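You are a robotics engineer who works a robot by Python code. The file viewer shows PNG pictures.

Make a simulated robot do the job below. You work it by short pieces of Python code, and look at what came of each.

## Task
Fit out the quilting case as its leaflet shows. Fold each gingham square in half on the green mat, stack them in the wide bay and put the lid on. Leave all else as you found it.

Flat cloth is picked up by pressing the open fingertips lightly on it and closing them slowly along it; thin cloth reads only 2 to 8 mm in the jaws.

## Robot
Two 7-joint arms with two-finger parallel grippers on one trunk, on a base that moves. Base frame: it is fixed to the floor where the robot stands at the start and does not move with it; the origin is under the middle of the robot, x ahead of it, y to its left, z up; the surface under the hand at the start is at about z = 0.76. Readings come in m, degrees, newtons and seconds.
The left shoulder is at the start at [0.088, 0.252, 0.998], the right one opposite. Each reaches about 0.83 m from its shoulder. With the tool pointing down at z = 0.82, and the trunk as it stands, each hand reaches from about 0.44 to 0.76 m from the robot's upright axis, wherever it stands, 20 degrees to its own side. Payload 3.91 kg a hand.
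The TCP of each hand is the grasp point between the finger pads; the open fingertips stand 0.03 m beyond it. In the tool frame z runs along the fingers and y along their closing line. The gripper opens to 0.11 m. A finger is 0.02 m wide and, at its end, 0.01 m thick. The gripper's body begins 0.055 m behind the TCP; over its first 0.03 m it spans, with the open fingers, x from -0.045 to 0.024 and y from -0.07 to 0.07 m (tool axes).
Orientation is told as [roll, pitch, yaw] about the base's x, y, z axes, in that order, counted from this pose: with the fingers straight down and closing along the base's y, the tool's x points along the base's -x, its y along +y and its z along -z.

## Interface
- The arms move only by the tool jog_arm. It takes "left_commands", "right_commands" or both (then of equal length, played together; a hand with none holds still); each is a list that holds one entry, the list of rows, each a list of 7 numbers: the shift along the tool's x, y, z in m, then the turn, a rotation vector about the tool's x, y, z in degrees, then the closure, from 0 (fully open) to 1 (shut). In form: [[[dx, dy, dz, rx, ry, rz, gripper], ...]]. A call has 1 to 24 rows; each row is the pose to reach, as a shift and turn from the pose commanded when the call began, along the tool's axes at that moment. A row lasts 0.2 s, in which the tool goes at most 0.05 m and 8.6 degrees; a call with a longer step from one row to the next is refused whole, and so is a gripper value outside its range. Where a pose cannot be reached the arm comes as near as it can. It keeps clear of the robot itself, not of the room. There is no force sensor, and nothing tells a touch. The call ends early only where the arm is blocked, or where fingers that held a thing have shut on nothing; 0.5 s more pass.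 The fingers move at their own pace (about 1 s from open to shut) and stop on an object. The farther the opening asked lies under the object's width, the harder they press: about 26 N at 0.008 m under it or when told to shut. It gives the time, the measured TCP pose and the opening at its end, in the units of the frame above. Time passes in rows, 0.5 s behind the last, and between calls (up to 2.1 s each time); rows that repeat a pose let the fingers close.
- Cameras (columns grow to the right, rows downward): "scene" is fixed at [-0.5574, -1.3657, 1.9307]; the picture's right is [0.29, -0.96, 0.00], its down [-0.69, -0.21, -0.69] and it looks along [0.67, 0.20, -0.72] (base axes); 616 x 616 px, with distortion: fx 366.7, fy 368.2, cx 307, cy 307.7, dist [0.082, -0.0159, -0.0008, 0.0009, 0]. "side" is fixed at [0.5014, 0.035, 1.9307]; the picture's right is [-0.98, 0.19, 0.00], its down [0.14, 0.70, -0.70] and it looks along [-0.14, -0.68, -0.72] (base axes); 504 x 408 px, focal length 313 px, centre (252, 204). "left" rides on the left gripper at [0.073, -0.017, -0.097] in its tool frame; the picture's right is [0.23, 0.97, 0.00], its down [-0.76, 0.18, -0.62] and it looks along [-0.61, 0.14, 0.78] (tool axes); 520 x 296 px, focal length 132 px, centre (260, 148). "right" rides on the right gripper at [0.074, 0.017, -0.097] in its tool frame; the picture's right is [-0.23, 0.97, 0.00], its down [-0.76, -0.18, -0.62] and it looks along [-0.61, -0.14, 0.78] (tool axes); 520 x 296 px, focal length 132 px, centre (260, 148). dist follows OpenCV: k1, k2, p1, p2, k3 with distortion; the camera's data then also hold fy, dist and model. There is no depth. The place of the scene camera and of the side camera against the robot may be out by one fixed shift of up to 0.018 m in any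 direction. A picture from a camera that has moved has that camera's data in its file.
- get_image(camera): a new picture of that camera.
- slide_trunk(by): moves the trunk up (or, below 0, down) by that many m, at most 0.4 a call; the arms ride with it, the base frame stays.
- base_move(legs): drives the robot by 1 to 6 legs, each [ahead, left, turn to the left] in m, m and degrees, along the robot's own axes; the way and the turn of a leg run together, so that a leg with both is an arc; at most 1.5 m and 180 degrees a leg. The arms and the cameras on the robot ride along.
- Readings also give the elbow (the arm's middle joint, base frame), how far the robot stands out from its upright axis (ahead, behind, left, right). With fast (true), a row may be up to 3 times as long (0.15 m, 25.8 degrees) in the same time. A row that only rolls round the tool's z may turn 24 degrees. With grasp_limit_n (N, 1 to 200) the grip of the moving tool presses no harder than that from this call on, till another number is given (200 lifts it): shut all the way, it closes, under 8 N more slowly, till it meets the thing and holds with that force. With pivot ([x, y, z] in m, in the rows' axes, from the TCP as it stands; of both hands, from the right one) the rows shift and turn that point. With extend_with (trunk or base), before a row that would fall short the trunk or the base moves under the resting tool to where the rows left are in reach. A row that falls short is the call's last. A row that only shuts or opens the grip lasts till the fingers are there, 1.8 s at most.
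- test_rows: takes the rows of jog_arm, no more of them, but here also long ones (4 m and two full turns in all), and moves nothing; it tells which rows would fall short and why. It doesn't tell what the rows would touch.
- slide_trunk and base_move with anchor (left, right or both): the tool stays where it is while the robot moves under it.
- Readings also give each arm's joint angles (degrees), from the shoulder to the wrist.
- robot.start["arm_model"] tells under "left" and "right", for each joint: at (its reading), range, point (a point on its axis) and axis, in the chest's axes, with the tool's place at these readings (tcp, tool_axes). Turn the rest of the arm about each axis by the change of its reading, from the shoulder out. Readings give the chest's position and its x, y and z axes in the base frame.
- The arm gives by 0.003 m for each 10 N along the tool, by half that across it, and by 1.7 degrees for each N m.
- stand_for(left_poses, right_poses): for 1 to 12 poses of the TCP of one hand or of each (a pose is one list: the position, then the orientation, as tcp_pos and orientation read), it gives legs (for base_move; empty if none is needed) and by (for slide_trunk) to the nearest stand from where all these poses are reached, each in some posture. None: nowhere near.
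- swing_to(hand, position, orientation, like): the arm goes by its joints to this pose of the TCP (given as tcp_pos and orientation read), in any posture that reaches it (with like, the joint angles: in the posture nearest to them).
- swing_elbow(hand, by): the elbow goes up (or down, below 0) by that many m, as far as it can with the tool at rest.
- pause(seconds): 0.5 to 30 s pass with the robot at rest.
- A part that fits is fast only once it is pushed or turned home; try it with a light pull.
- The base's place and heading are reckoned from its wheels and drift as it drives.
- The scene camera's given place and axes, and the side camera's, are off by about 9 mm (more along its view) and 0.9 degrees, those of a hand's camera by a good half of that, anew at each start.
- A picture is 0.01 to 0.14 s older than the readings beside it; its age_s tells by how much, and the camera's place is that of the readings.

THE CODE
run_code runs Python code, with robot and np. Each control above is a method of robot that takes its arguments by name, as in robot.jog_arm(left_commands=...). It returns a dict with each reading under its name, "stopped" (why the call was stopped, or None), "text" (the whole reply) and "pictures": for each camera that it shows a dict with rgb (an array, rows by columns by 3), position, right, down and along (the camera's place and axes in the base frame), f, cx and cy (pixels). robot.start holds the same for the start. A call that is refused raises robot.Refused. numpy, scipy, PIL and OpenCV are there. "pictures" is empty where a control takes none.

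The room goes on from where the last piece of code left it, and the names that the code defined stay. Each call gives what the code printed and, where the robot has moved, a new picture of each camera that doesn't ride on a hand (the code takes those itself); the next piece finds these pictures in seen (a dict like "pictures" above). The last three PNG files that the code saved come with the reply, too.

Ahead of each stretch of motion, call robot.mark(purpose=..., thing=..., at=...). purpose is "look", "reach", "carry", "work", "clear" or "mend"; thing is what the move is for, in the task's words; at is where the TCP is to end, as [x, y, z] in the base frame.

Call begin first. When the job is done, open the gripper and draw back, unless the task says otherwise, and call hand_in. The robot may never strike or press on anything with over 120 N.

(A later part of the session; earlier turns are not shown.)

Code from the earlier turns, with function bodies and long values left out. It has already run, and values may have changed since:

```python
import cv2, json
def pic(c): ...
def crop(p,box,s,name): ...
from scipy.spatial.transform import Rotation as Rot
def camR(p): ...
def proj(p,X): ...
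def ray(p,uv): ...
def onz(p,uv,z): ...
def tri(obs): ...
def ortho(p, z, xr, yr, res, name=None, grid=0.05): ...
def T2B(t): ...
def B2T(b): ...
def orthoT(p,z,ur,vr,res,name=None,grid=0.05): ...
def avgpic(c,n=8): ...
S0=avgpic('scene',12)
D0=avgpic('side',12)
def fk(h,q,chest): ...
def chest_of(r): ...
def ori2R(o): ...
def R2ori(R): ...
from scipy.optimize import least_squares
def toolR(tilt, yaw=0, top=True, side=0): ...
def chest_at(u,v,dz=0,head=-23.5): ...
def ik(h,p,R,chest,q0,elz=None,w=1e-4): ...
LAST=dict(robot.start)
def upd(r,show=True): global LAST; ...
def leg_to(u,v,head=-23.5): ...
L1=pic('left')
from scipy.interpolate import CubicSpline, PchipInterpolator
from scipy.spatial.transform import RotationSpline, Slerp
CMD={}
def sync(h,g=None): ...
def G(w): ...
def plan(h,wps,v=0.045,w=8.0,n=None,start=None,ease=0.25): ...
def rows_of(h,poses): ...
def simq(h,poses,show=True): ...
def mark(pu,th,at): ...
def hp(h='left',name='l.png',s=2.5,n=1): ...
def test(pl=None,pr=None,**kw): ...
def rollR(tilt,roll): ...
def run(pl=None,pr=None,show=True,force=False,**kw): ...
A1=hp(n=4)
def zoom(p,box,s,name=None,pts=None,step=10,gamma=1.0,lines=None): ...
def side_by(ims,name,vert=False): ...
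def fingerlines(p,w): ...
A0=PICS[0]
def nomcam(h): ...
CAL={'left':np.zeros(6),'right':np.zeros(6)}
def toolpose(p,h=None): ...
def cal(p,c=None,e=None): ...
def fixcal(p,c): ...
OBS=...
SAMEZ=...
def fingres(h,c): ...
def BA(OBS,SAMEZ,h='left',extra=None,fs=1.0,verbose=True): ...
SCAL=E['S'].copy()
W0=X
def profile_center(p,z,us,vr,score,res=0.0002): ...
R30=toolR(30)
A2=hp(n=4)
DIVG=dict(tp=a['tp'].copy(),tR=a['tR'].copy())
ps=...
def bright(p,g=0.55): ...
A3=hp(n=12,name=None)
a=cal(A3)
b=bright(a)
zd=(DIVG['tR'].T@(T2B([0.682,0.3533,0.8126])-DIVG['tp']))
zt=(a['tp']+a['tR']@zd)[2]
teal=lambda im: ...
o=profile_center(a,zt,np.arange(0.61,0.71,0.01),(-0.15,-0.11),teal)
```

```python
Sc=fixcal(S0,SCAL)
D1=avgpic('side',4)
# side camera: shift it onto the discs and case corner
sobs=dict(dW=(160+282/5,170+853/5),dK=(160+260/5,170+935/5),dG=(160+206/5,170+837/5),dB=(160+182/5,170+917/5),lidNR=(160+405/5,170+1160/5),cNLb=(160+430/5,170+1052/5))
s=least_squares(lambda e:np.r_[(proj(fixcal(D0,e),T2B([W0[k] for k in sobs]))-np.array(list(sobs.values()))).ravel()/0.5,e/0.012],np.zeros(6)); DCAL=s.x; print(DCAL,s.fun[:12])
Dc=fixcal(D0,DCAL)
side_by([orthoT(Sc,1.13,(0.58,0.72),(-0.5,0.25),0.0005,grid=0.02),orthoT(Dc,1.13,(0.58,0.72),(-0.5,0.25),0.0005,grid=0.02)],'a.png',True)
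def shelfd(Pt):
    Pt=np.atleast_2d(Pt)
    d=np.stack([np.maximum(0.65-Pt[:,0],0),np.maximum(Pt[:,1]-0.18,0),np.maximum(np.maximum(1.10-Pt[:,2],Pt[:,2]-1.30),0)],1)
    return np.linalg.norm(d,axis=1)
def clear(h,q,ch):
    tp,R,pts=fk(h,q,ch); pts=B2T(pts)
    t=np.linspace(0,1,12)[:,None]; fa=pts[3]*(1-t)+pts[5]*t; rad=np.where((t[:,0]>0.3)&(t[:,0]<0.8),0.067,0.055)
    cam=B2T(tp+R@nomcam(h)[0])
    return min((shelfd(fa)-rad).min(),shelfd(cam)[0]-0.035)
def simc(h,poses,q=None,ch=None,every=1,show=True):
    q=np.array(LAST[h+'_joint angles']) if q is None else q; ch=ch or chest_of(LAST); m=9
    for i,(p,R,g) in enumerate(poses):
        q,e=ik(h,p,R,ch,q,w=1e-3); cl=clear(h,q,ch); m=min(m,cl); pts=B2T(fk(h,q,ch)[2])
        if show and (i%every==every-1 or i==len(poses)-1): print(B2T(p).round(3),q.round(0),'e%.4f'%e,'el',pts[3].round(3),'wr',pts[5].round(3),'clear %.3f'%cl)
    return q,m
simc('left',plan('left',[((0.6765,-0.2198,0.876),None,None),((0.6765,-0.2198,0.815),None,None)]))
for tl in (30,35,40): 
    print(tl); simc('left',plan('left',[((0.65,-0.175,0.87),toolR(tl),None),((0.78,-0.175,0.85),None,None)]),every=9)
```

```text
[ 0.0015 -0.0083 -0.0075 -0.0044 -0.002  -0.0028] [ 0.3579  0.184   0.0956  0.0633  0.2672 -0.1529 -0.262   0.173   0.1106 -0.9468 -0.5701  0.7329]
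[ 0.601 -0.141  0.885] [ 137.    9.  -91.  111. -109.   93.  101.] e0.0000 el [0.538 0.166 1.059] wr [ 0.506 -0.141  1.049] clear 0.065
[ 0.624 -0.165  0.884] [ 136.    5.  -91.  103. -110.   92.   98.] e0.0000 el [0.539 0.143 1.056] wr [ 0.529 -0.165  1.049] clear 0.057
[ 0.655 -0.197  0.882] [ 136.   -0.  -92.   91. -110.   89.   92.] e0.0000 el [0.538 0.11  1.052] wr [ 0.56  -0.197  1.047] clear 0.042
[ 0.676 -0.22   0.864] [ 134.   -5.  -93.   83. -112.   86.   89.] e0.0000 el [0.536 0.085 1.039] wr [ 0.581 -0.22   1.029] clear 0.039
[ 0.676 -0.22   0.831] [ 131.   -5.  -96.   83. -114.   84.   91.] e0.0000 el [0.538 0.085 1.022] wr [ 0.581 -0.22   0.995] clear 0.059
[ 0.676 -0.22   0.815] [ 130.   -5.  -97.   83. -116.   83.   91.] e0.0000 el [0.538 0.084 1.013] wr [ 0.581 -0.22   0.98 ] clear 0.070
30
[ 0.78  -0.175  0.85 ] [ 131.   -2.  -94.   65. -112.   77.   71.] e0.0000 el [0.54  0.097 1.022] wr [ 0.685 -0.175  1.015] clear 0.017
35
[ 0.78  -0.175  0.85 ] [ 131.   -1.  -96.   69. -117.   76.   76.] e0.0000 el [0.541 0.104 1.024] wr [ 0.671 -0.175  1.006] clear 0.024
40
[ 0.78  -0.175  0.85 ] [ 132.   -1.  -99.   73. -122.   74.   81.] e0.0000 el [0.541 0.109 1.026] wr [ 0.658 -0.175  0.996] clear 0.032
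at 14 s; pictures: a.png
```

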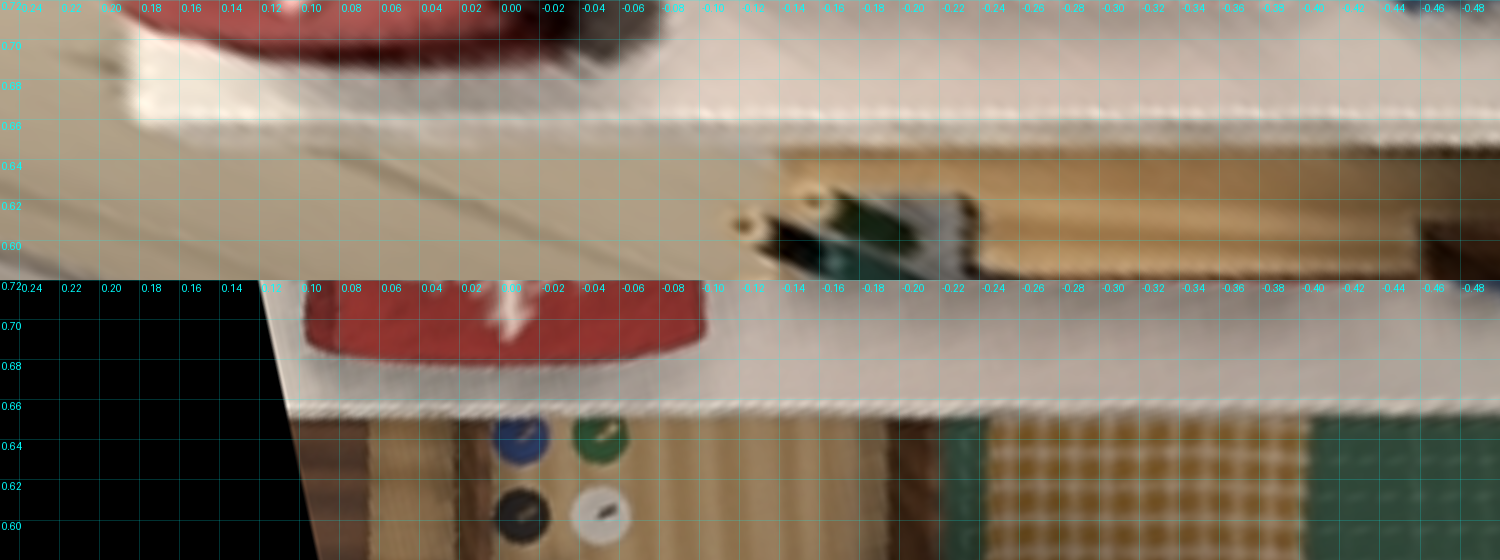

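```python
ps=plan('left',[((0.6765,-0.2198,0.875),toolR(30,0.1),None)],v=0.04)
mark('carry','divider',(0.6765,-0.2198,0.875))
r=run(ps)
A4=hp(n=12)
def tstate(a,Rref):
    print('tool',B2T(a['tp']),'rot',B2T(Rot.from_matrix(a['tR']@Rref.T).as_rotvec(degrees=True)).round(2))
a=cal(A4); tstate(a,R30); tstate(DIVG,R30)
b=bright(a)
side_by([orthoT(b,0.770,(0.64,0.86),(-0.27,-0.08),0.0003,grid=0.01),orthoT(b,0.823,(0.64,0.86),(-0.42,-0.16),0.0003,grid=0.01)],'a.png')
zoom(A4,(230,0,330,50),14,'b.png',gamma=0.5,step=5);
```

```text
left T [ 0.6756 -0.2206  0.8742] err mm [-0.9 -0.8 -0.8] deg [-0.09  0.4  -0.35] w 0.0042 el [0.537 0.085 1.042] q [ 134.   -4.  -92.   82. -111.   87.   88.] chestz 1.0077 t 15.7
tool [ 0.6753 -0.2194  0.8742] rot [-0.16  0.4  -0.32]
tool [0.6829 0.3533 0.8115] rot [-0.23  0.19 -0.34]
at 16 s; pictures: scene, side, l.png, a.png, b.png
```

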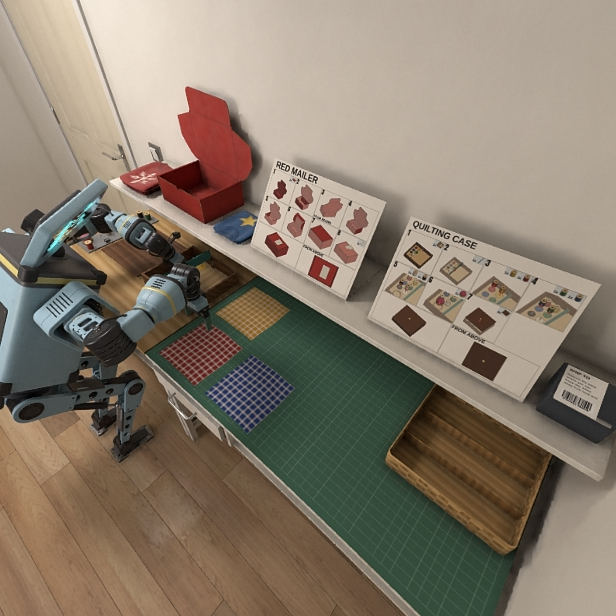

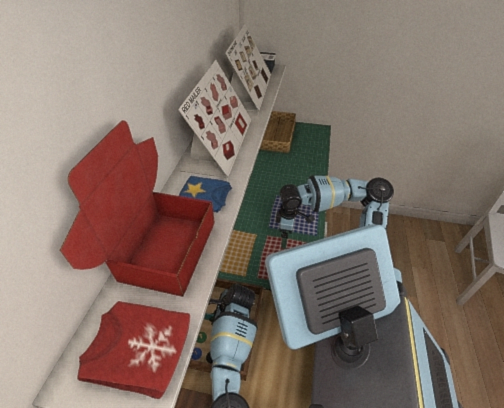

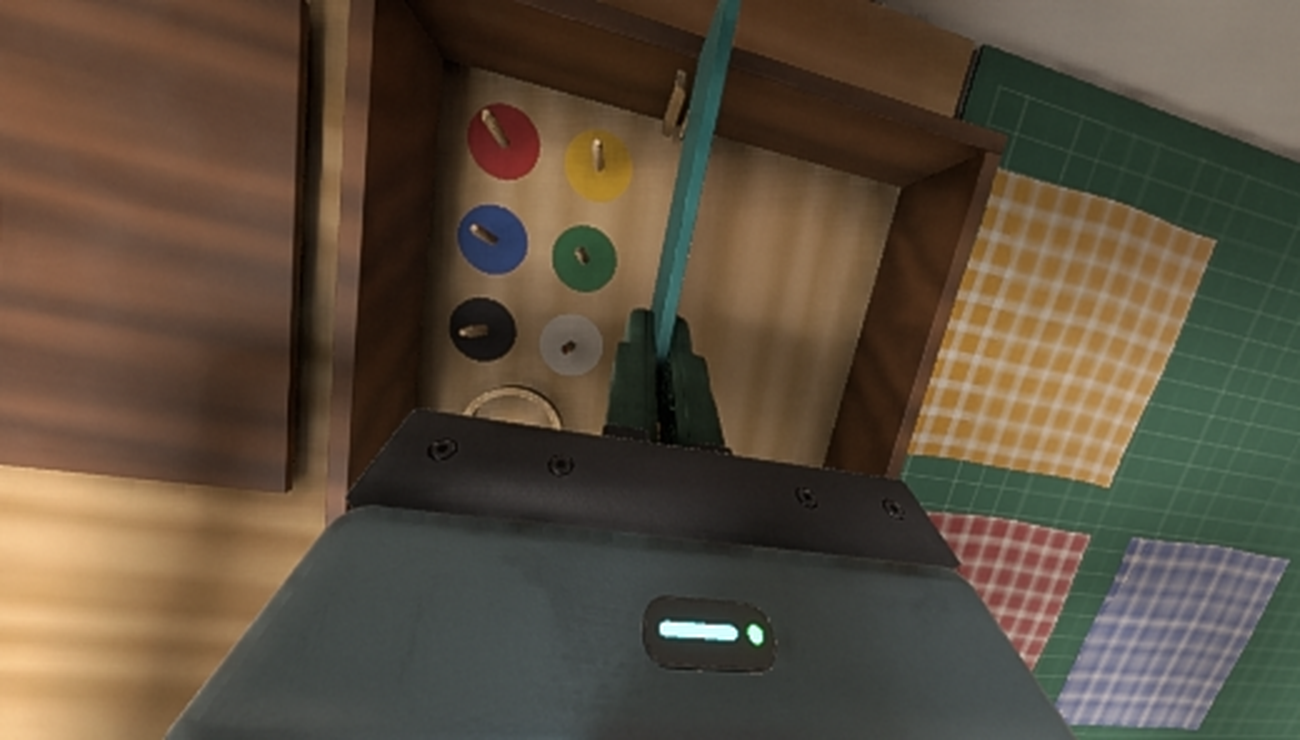

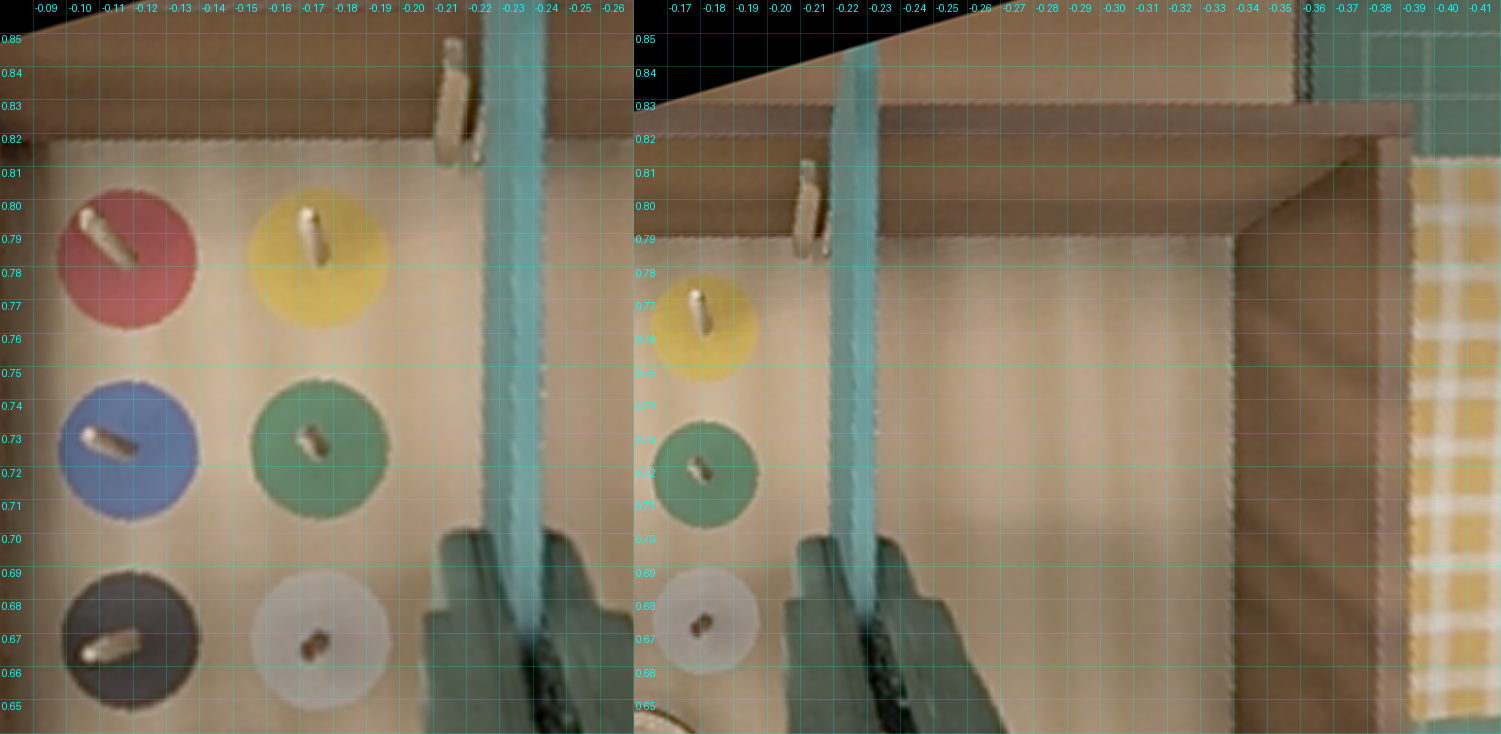

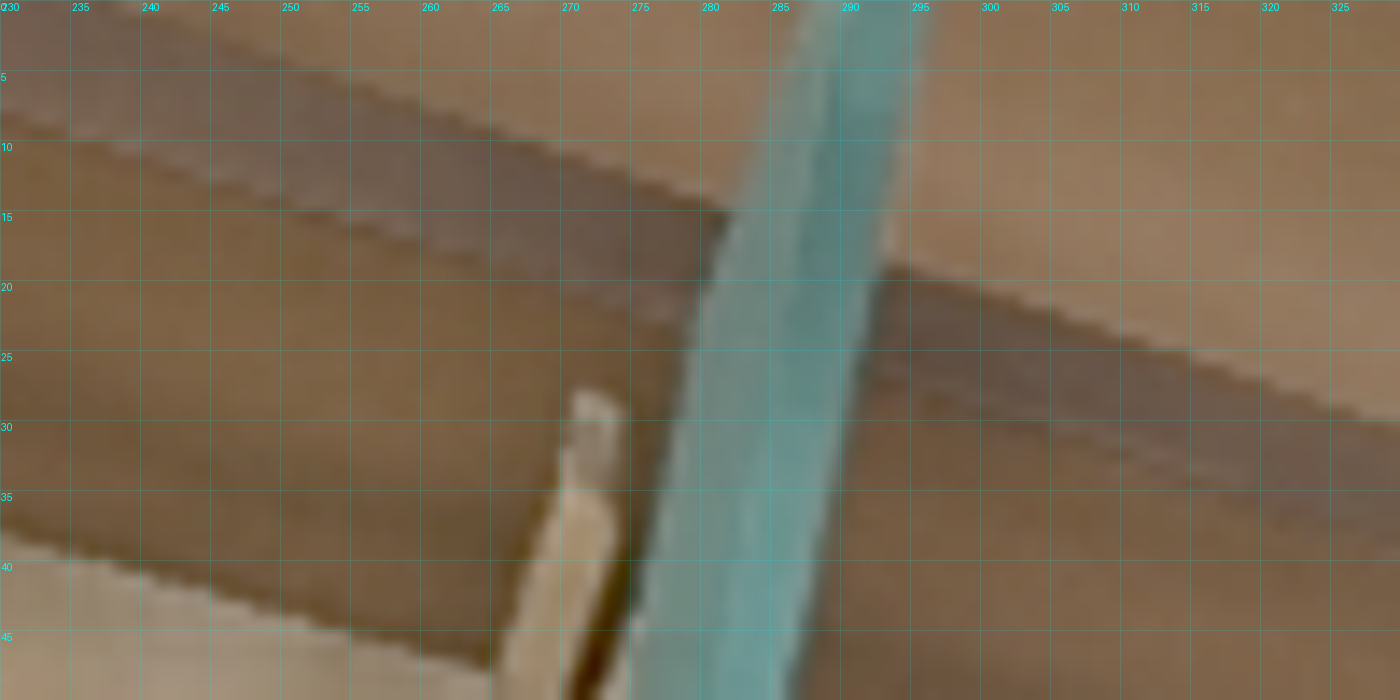

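```python
Rd=toolR(30.15,0.55)
ps=plan('left',[((0.6776,-0.2199,0.871),Rd,None),((0.6776,-0.2199,0.850),Rd,None)],v=0.008)
mark('work','divider',(0.6776,-0.2199,0.850))
r=run(ps)
A5=hp(n=6)
a=cal(A5); tstate(a,R30)
side_by([zoom(A4,(230,0,330,150),6,gamma=0.5),zoom(A5,(230,0,330,150),6,gamma=0.5)],'b.png')
```

```text
left T [ 0.6773 -0.2208  0.85  ] err mm [-0.3 -0.9  0. ] deg [-0.09  0.55 -0.3 ] w 0.0042 el [0.537 0.084 1.029] q [ 132.   -5.  -94.   82. -113.   86.   89.] chestz 1.0077 t 17.0
tool [ 0.677  -0.2196  0.8503] rot [-0.21  0.41  0.18]
at 17 s; pictures: scene, side, l.png, b.png
```

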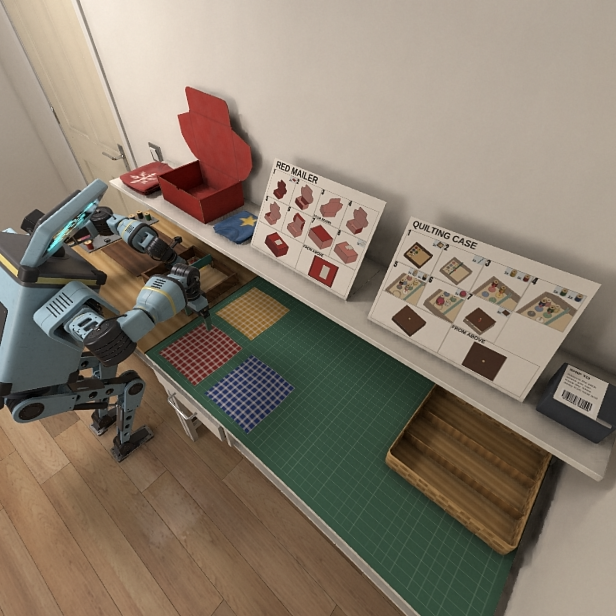

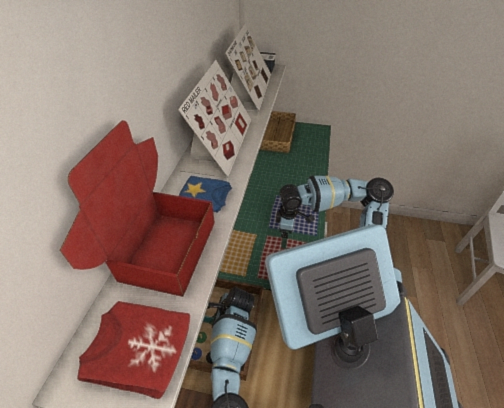

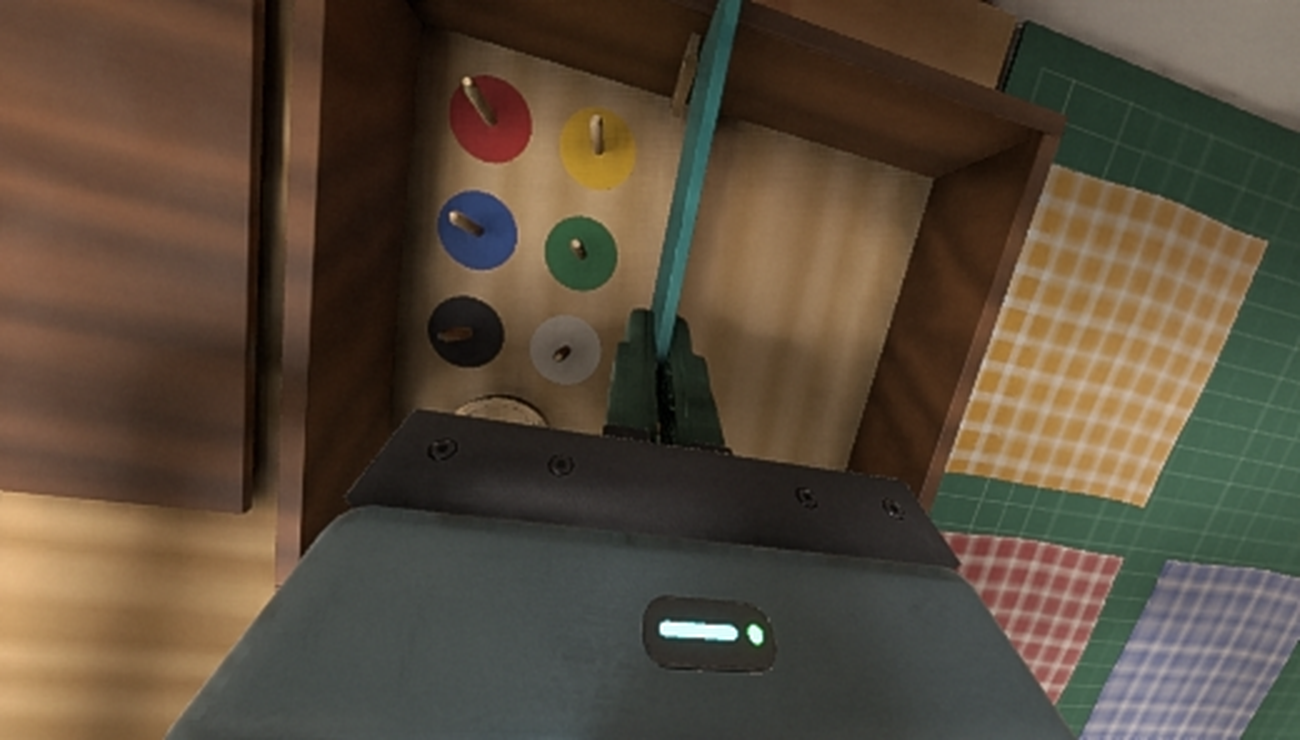

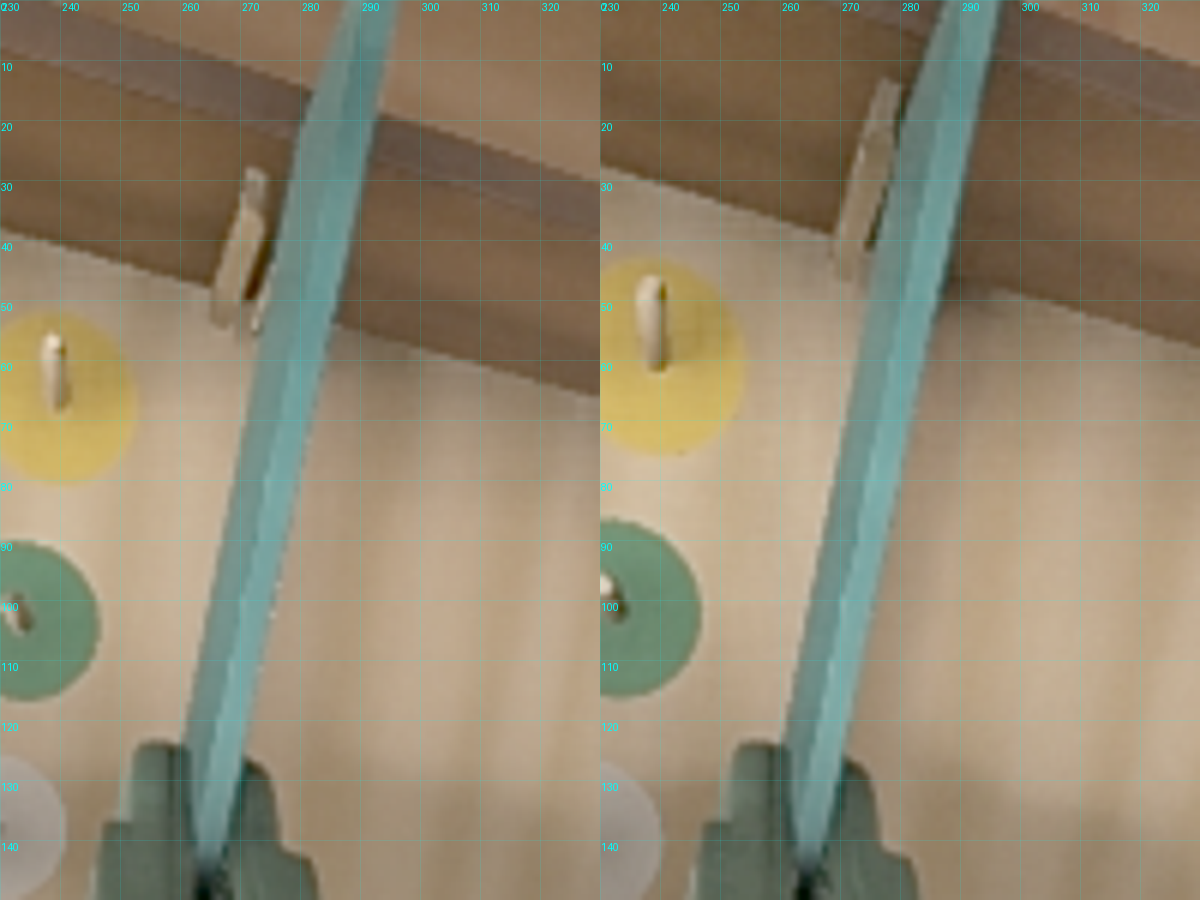

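```python
Rd=toolR(30.35,0.55)
ps=plan('left',[((0.6772,-0.2199,0.812),Rd,None)],v=0.010)
mark('work','divider',(0.6772,-0.2199,0.812))
r=run(ps)
A6=hp(n=6)
a=cal(A6); tstate(a,R30)
side_by([zoom(A5,(230,0,330,150),6,gamma=0.5),zoom(A6,(230,0,330,150),6,gamma=0.5)],'b.png')
```

```text
left T [ 0.6764 -0.2204  0.8148] err mm [-0.8 -0.5  2.8] deg [-0.17  0.05 -0.25] w 0.0042 el [0.538 0.083 1.009] q [ 129.   -5.  -96.   83. -117.   84.   92.] chestz 1.0078 t 18.3
tool [ 0.676  -0.2194  0.815 ] rot [-0.23 -0.25  0.21]
at 18 s; pictures: scene, side, l.png, b.png
```

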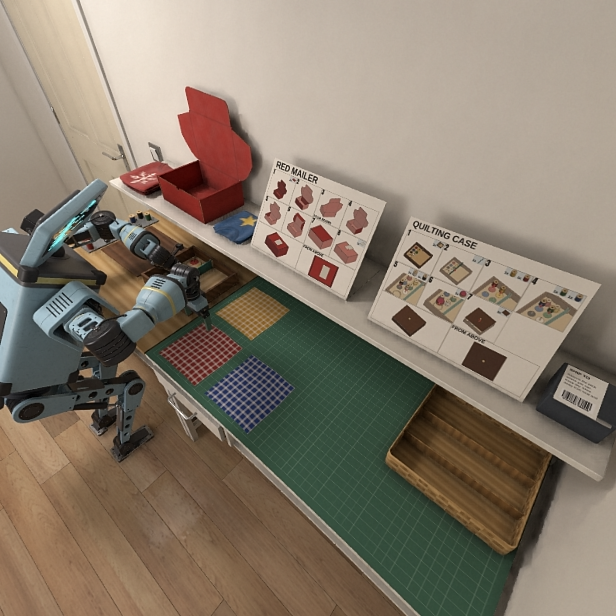

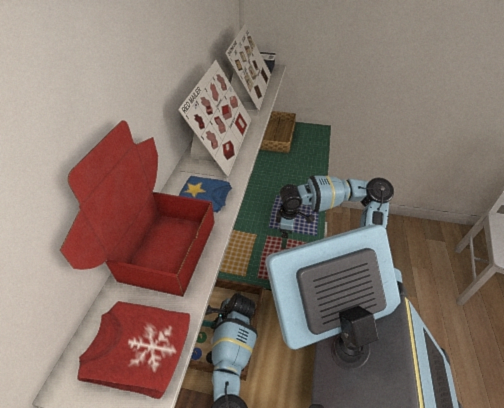

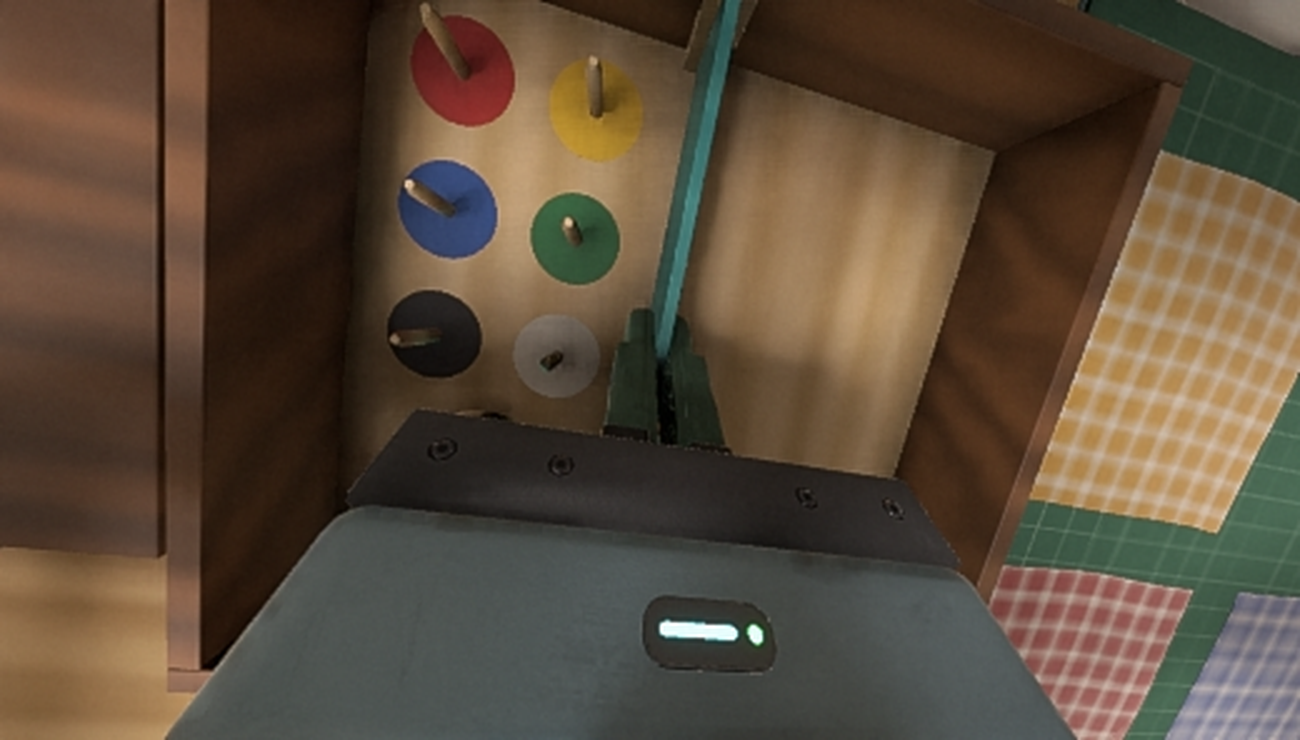

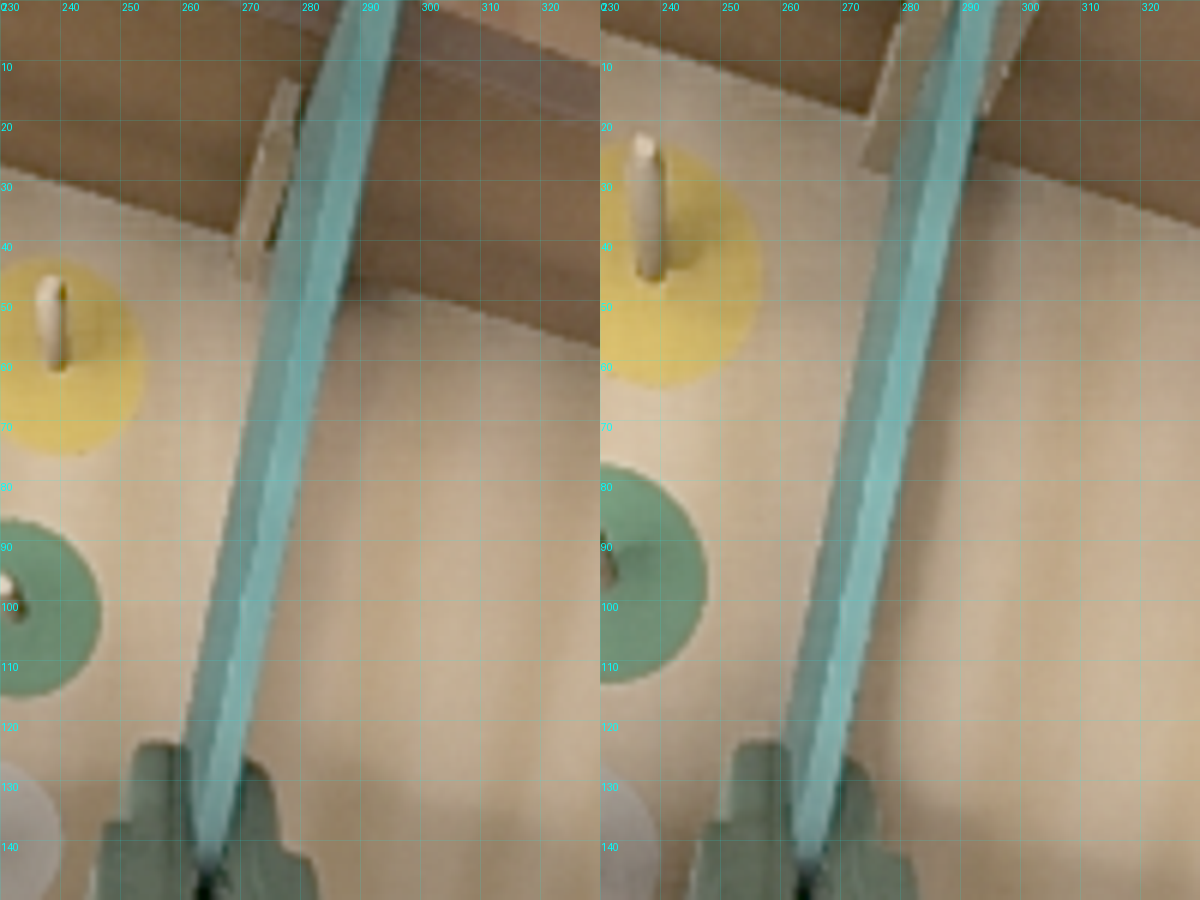

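```python
mark('work','divider',(0.6772,-0.2199,0.8085))
r=run([(T2B((0.6772,-0.2199,0.8085)),Rd,1.0)])
A7=hp(n=6,name=None)
a=cal(A7); tstate(a,R30)
side_by([zoom(A6,(200,0,330,150),6,gamma=0.5),zoom(A7,(200,0,330,150),6,gamma=0.5)],'b.png')
```

```text
left T [ 0.6764 -0.2204  0.8147] err mm [-0.8 -0.5  6.2] deg [-0.26 -0.05 -0.3 ] w 0.0044 el [0.538 0.083 1.009] q [ 129.   -5.  -96.   83. -117.   84.   92.] chestz 1.0076 t 18.8
tool [ 0.6758 -0.2194  0.8149] rot [-0.32 -0.41  0.24]
at 19 s; pictures: scene, side, b.png
```

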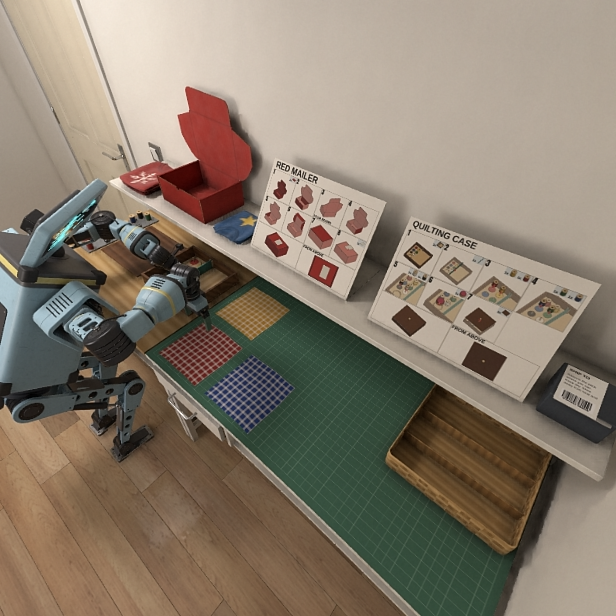

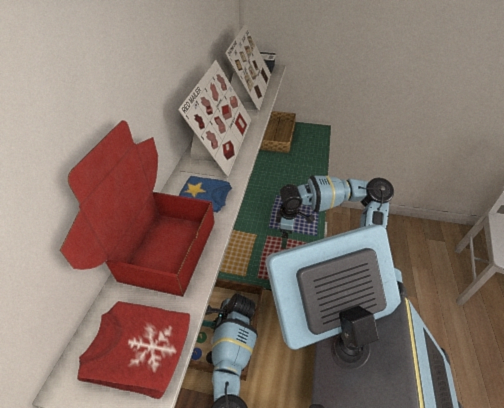

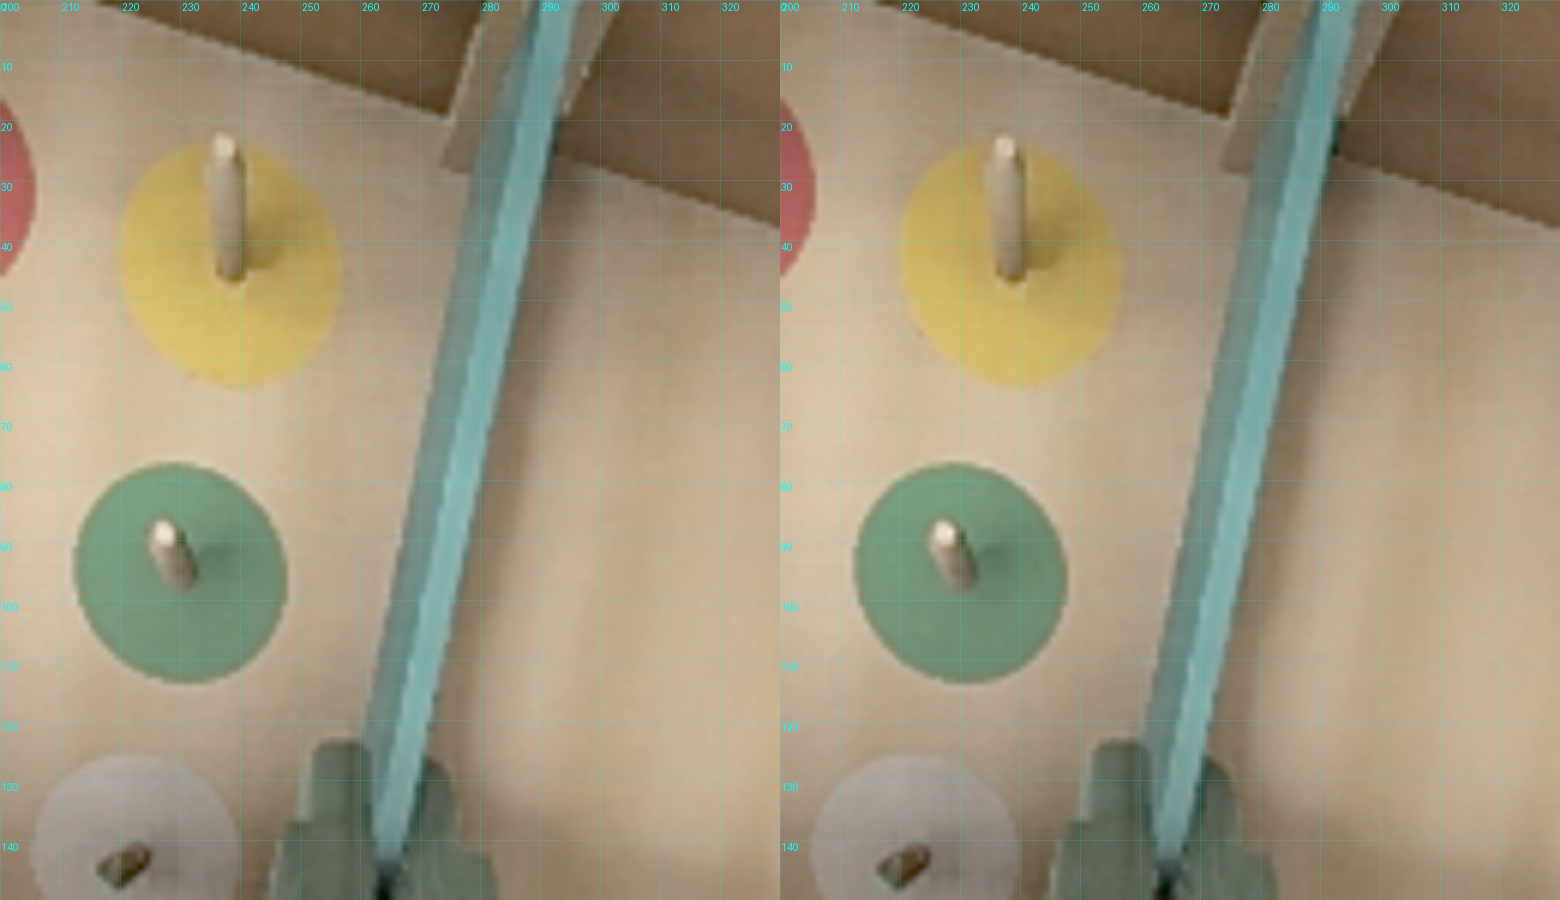

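```python
def sample(p,Wt):
    uv=proj(p,T2B(Wt)).astype(np.float32)-0.5
    ok=(uv[...,0]>1)&(uv[...,0]<p['rgb'].shape[1]-2)&(uv[...,1]>1)&(uv[...,1]<p['rgb'].shape[0]-2)
    return cv2.remap(p['rgb'].astype(np.float32),uv[...,0],uv[...,1],cv2.INTER_CUBIC),ok
def fitcircle(p,c,z,r,dr=0.005,it=3,fixr=False,minfrac=0.35,mask=None):
    c=np.array(c[:2],float); th=np.linspace(0,2*np.pi,90,endpoint=False)
    for k in range(it):
        rs=np.arange(r-dr,r+dr,0.0001)
        Wt=np.stack(np.broadcast_arrays(c[0]+np.cos(th)[:,None]*rs,c[1]+np.sin(th)[:,None]*rs,z),-1)
        im,ok=sample(p,Wt); ok=ok.all(1)
        if mask is not None: ok&=mask(th)
        from scipy.ndimage import gaussian_filter1d
        g=np.linalg.norm(gaussian_filter1d(np.sqrt(np.maximum(im,0)),5,axis=1,order=1),axis=2); j=g.argmax(1)
        ok&=(j>2)&(j<len(rs)-3)
        if ok.sum()<20: return None
        pts=(c+np.stack([np.cos(th),np.sin(th)],1)*rs[j][:,None])[ok]
        best=None; rg=np.random.default_rng(0)
        for _ in range(150):
            s=pts[rg.choice(len(pts),3,replace=False)]
            try: sol=np.linalg.solve(np.c_[2*s,np.ones(3)],(s**2).sum(1))
            except: continue
            rr=np.sqrt(max(sol[2]+sol[:2]@sol[:2],0))
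            if abs(rr-r)>0.0016: continue
            inl=np.abs(np.linalg.norm(pts-sol[:2],axis=1)-rr)<0.0004
            if best is None or inl.sum()>best.sum(): best=inl
        if best is None or best.sum()<8: return None
        s=pts[best]
        o=least_squares(lambda x:np.linalg.norm(s-x[:2],axis=1)-(r if fixr else x[2]),[*c,r],x_scale=0.001); c=o.x[:2]; dr=max(dr*0.6,0.002)
    if best.sum()<minfrac*90: return None
    return c,o.x[2],best.sum()
PEG={k:np.array([u,v]) for k,(u,v) in dict(R=(0.783,-0.1185),Y=(0.783,-0.176),B=(0.7255,-0.1185),G=(0.7255,-0.176),K=(0.668,-0.1185),W=(0.668,-0.176)).items()}
for nm,p in [('A3',A3),('A4',A4),('A5',A5),('A6',A6),('L1',L1),('A0',A0)]:
    a=cal(p); o={}
    for k in PEG:
        f=fitcircle(a,PEG[k],0.770,0.021,minfrac=0.55)
        if f: o['d'+k]=tuple(proj(a,T2B([*f[0],0.770]))); print(nm,k,f[0],round(f[1],4),f[2])
    if nm in OBS: OBS[nm][1].update(o)
    else: OBS[nm]=(p,o)
OBS['A3'][1].update(cNLt=(530/2.5,424/2.5),cFRt=(1158/2.5,33/2.5),lidNR=(453/2.5,383/2.5))
OBS['A2']=(A2,dict(lidFL=(796/2.5,72/2.5),lidFR=(1275/2.5,229/2.5),sY=(591.5/2.5,222.5/2.5),sB=(535/2.5,33/2.5)))
OBS['A4'][1].update(cFRt=(1006/2.5,135/2.5),lidNR=(285/2.5,491/2.5))
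OBS['A6'][1].update(cFRt=(1191/2.5,62/2.5),cNLt=(167/2.5,691/2.5))
SAMEZ[3]=['dW','dK','dG','dB','dR','dY']
c,E,X=BA(OBS,SAMEZ)
for a1,a2 in [((230.3,60.2),(533/2.5,168/2.5)),((225.7,93),(518/2.5,291/2.5)),((221,123.3),(503/2.5,399/2.5))]:
    x,e=tri([(cal(A1),a1),(cal(A2),a2)]); print('pin',B2T(x),e)
```

```text
A3 R [ 0.7818 -0.1187] 0.0207 73
A3 Y [ 0.7813 -0.1749] 0.0203 54
A3 B [ 0.7248 -0.1187] 0.0205 72
A3 G [ 0.7249 -0.1757] 0.0206 85
A3 K [ 0.6678 -0.119 ] 0.0203 70
A3 W [ 0.6679 -0.1761] 0.021 82
A4 R [ 0.7822 -0.1182] 0.0208 85
A4 Y [ 0.7824 -0.1762] 0.0206 59
A4 B [ 0.7248 -0.1186] 0.0208 88
A4 G [ 0.7252 -0.1759] 0.0207 88
A4 K [ 0.6678 -0.1191] 0.0205 87
A4 W [ 0.6681 -0.1763] 0.021 84
A5 R [ 0.7826 -0.1183] 0.0209 84
A5 Y [ 0.7828 -0.1762] 0.0204 64
A5 B [ 0.7253 -0.1187] 0.0208 89
A5 G [ 0.7254 -0.176 ] 0.0207 90
A5 K [ 0.6681 -0.1191] 0.0205 88
A5 W [ 0.6684 -0.1762] 0.0211 88
A6 R [ 0.7829 -0.1183] 0.021 85
A6 Y [ 0.783  -0.1757] 0.0209 59
A6 B [ 0.7254 -0.1188] 0.0209 87
A6 G [ 0.7255 -0.1761] 0.0208 90
A6 K [ 0.6682 -0.1192] 0.0207 87
A6 W [ 0.6684 -0.1764] 0.0211 89
L1 R [ 0.787  -0.1194] 0.0201 52
L1 B [ 0.7292 -0.1182] 0.0203 71
L1 G [ 0.7291 -0.176 ] 0.0204 73
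L1 K [ 0.6709 -0.1191] 0.0202 85
L1 W [ 0.6713 -0.1763] 0.0214 72
A0 R [ 0.7872 -0.1166] 0.0204 52
A0 B [ 0.729  -0.1175] 0.0203 75
A0 G [ 0.7292 -0.1745] 0.0204 58
A0 K [ 0.6704 -0.1178] 0.0202 76
A0 W [ 0.6716 -0.1755] 0.0216 58
cost 21.103710945373642 cal mm [ 2.1 -2.8 -1.7] deg [0.01 0.49 0.17] sd [0.8 0.6 1.2] [0.13 0.16 0.16] fing [ 0.1  0.1 -0.1  0.1  0.7 -0.4  0.5  0.4 -0.4  0.2 -0.7 -0.9 -0.6  0.3]
A1 [-0.4 -0.4 -0. ] [ 0.02  0.12 -0.07] {}
L1 [0.5 0.5 0.2] [0.05 0.06 0.03] {}
A0 [-0.5 -0.3  0.3] [-0.02  0.07 -0.1 ] {}
S [-3.7 -2.   4. ] [-0.2  -0.68  0.06] {'cNRt': [-1.1, 0.5]}
A3 [0. 0. 1.] [-0.01  0.01  0.05] {}
A4 [ 0.  -0.  -0.2] [-0.   -0.04 -0.03] {}
A5 [ 0.1  0.1 -0.3] [-0.01  0.    0.02] {}
A6 [ 0.3  0.2 -0.8] [ 0.01 -0.03  0.09] {}
A2 [ 0.1 -0.1 -0.2] [ 0.02  0.01 -0.  ] {}
cFLt [ 0.8257 -0.0755  0.8238]
cFRt [ 0.8287 -0.3926  0.8234]
cNLb [ 0.5386 -0.0726  0.7626]
cNLi [ 0.547  -0.0836  0.8234]
cNLt [ 0.5381 -0.0741  0.8231]
cNRb [ 0.5403 -0.3919  0.7632]
cNRt [ 0.5399 -0.3917  0.8232]
dB [ 0.7255 -0.1189  0.7706]
dFt [0.8222 0.3528 0.8125]
dG [ 0.7257 -0.1759  0.7707]
dK [ 0.6685 -0.1193  0.7705]
dNb [0.5557 0.3479 0.7705]
dNt [0.5571 0.3502 0.8125]
dR [ 0.7827 -0.1185  0.7707]
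dW [ 0.6688 -0.1763  0.7705]
dY [ 0.7828 -0.1758  0.7705]
lidFL [0.8285 0.3083 0.7688]
lidFR [ 0.8281 -0.0117  0.7688]
lidNL [0.5387 0.3095 0.7688]
lidNR [ 0.54   -0.009   0.7688]
pW [ 0.6685 -0.1758  0.7995]
sB [0.7862 0.4137 0.8063]
sG [0.8558 0.3735 0.8065]
sK [0.839  0.4221 0.8065]
sR [0.5138 0.3519 0.8065]
sW [0.6362 0.4012 0.8065]
sY [0.7317 0.3862 0.8066]
tNR [0.49   0.3245 0.7685]
pin [0.7583 0.4191 0.7687] [array([-0. , -0.1]), array([0.1, 0.1])]
pin [0.7034 0.4176 0.7727] [array([0.1, 0. ]), array([-0.1, -0.1])]
pin [0.6511 0.4179 0.7716] [array([-0., -0.]), array([0., 0.])]
at 19 s; pictures: none, as the robot has not moved
```

```python
CAL['left']=c.copy(); SCAL=E['S'].copy(); W0=X
for k in PEG: PEG[k]=X['d'+k][:2].copy()
print('wall',[B2T(onz(cal(A4),uv,0.763)) for uv in [(982/2.5,45/2.5),(1290/2.5,158/2.5)]])
DU=0.0075; ZG=0.808
mark('clear','divider',(0.668,-0.21,0.865))
ps=[(T2B((0.6772,-0.2199,0.8145)),Rd,G(0.018)),(T2B((0.6772,-0.2199,0.816)),Rd,G(0.018))]
ps+=plan('left',[((0.674,-0.2199,0.850),R30,None),((0.664,-0.19,0.868),R30,G(0.02))],v=0.03,start=dict(p=ps[-1][0],R=Rd,g=G(0.018)))
sp=W0['sY']; g=(sp[0]-DU,sp[1],ZG)
p2=plan('left',[((0.674,-0.2199,0.850),R30,None),((0.664,-0.17,0.870),R30,G(0.02)),((0.68,0.15,0.872),R30,G(0.04)),((g[0]-0.006,g[1]-0.015,0.862),R30,G(0.048)),((g[0],g[1],0.835),R30,G(0.048)),(g,R30,G(0.048))],v=0.042,start=dict(p=ps[1][0],R=Rd,g=G(0.018)))
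ps=ps[:2]+p2; print(len(ps)); 
for p in ps: print(B2T(p[0]).round(3),end=' ')
print(simc('left',ps,show=False)[1])
```

```text
wall [array([ 0.9256, -0.4193,  0.763 ]), array([ 0.9265, -0.7256,  0.763 ])]
20
[ 0.677 -0.22   0.814] [ 0.677 -0.22   0.816] [ 0.676 -0.22   0.836] [ 0.668 -0.199  0.865] [ 0.664 -0.159  0.87 ] [ 0.665 -0.118  0.871] [ 0.666 -0.077  0.871] [ 0.668 -0.036  0.871] [0.67  0.005 0.872] [0.672 0.046 0.872] [0.675 0.087 0.872] [0.678 0.128 0.872] [0.682 0.168 0.872] [0.686 0.209 0.872] [0.692 0.25  0.871] [0.7   0.29  0.869] [0.708 0.33  0.867] [0.718 0.37  0.862] [0.724 0.386 0.828] [0.724 0.386 0.808] 0.034731076781253374
at 19 s; pictures: none, as the robot has not moved
```

```python
def plan(h,wps,v=0.047,w=8.2,start=None,v0=0.018,acc=0.018,n=None):
    """wps: (posT,R,closure[,speed per row at this point])"""
    c=start or CMD[h]; ps=[B2T(c['p'])];Rs=[c['R']];gs=[c['g']];vs=[v0]
    for k,wp in enumerate(wps):
        p,R,g=wp[:3]
        ps.append(np.array(p,float) if p is not None else ps[-1]);Rs.append(R if R is not None else Rs[-1]);gs.append(g if g is not None else gs[-1])
        vs.append(wp[3] if len(wp)>3 else (min(v,0.008) if k==len(wps)-1 else v))
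    ps=np.array(ps);rs=Rot.from_matrix(np.array(Rs)); kk=0.047/w
    seg=np.maximum(np.maximum(np.linalg.norm(np.diff(ps,axis=0),axis=1),np.degrees((rs[:-1].inv()*rs[1:]).magnitude())*kk),1e-4)
    s=np.r_[0,np.cumsum(seg)]
    fp=PchipInterpolator(s,ps); fr=Slerp(s,rs); fg=PchipInterpolator(s,gs)
    ss=np.linspace(0,s[-1],800); ss[-1]=s[-1]
    d=np.maximum(np.linalg.norm(np.diff(fp(ss),axis=0),axis=1),np.degrees((fr(ss[:-1]).inv()*fr(ss[1:])).magnitude())*kk)+1e-9
    cum=np.r_[0,np.cumsum(d)]; cw=np.interp(s,ss,cum)
    vel=np.min([np.sqrt(vi**2+2*acc*np.abs(cum-ci)) for vi,ci in zip(vs,cw)],0); vel=np.minimum(vel,v)
    tt=np.r_[0,np.cumsum(d/((vel[1:]+vel[:-1])/2))]
    N=n or max(1,int(np.ceil(tt[-1]-1e-6)))
    si=np.clip(np.interp(np.arange(1,N+1)/N*tt[-1],tt,ss),0,s[-1]); si[-1]=s[-1]
    return [(T2B(fp(x)),fr(x).as_matrix(),float(np.clip(fg(x),0,1))) for x in si]
def endof(ps): return dict(p=ps[-1][0],R=ps[-1][1],g=ps[-1][2])
def showp(ps): print(len(ps),' '.join(str(B2T(p[0]).round(3)) for p in ps))
rel=[(T2B((0.6772,-0.2199,0.8145)),Rd,G(0.018))]
p2=plan('left',[((0.674,-0.2199,0.848),R30,None,0.022),((0.664,-0.17,0.870),R30,G(0.02)),((0.68,0.15,0.872),R30,G(0.04)),((g[0]-0.008,g[1]-0.04,0.864),R30,G(0.048)),((g[0],g[1],0.842),R30,G(0.048),0.018),(g,R30,G(0.048))],start=endof(rel),v0=0.008)
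ps=rel+p2+[(p2[-1][0],R30,G(0.02))]; showp(ps)
mark('reach','yellow spool',g)
r=run(ps)
B1=hp(n=6)
```

```text
20 [ 0.677 -0.22   0.814] [ 0.676 -0.22   0.831] [ 0.672 -0.216  0.855] [ 0.665 -0.184  0.868] [ 0.664 -0.139  0.87 ] [ 0.665 -0.093  0.871] [ 0.667 -0.047  0.871] [ 0.669 -0.001  0.872] [0.672 0.044 0.872] [0.675 0.09  0.872] [0.679 0.136 0.872] [0.683 0.181 0.872] [0.691 0.226 0.871] [0.7   0.271 0.869] [0.71  0.316 0.867] [0.719 0.359 0.861] [0.724 0.385 0.846] [0.724 0.386 0.824] [0.724 0.386 0.808] [0.724 0.386 0.808]
left T [0.7252 0.385  0.8061] err mm [ 1.1 -1.2 -1.9] deg [-0.26 -0.   -0.15] w 0.0293 el [0.331 0.456 0.994] q [ 122.   74.  -91.   92. -102.   58.   22.] chestz 1.0133 t 23.5
at 24 s; pictures: scene, side, l.png
```

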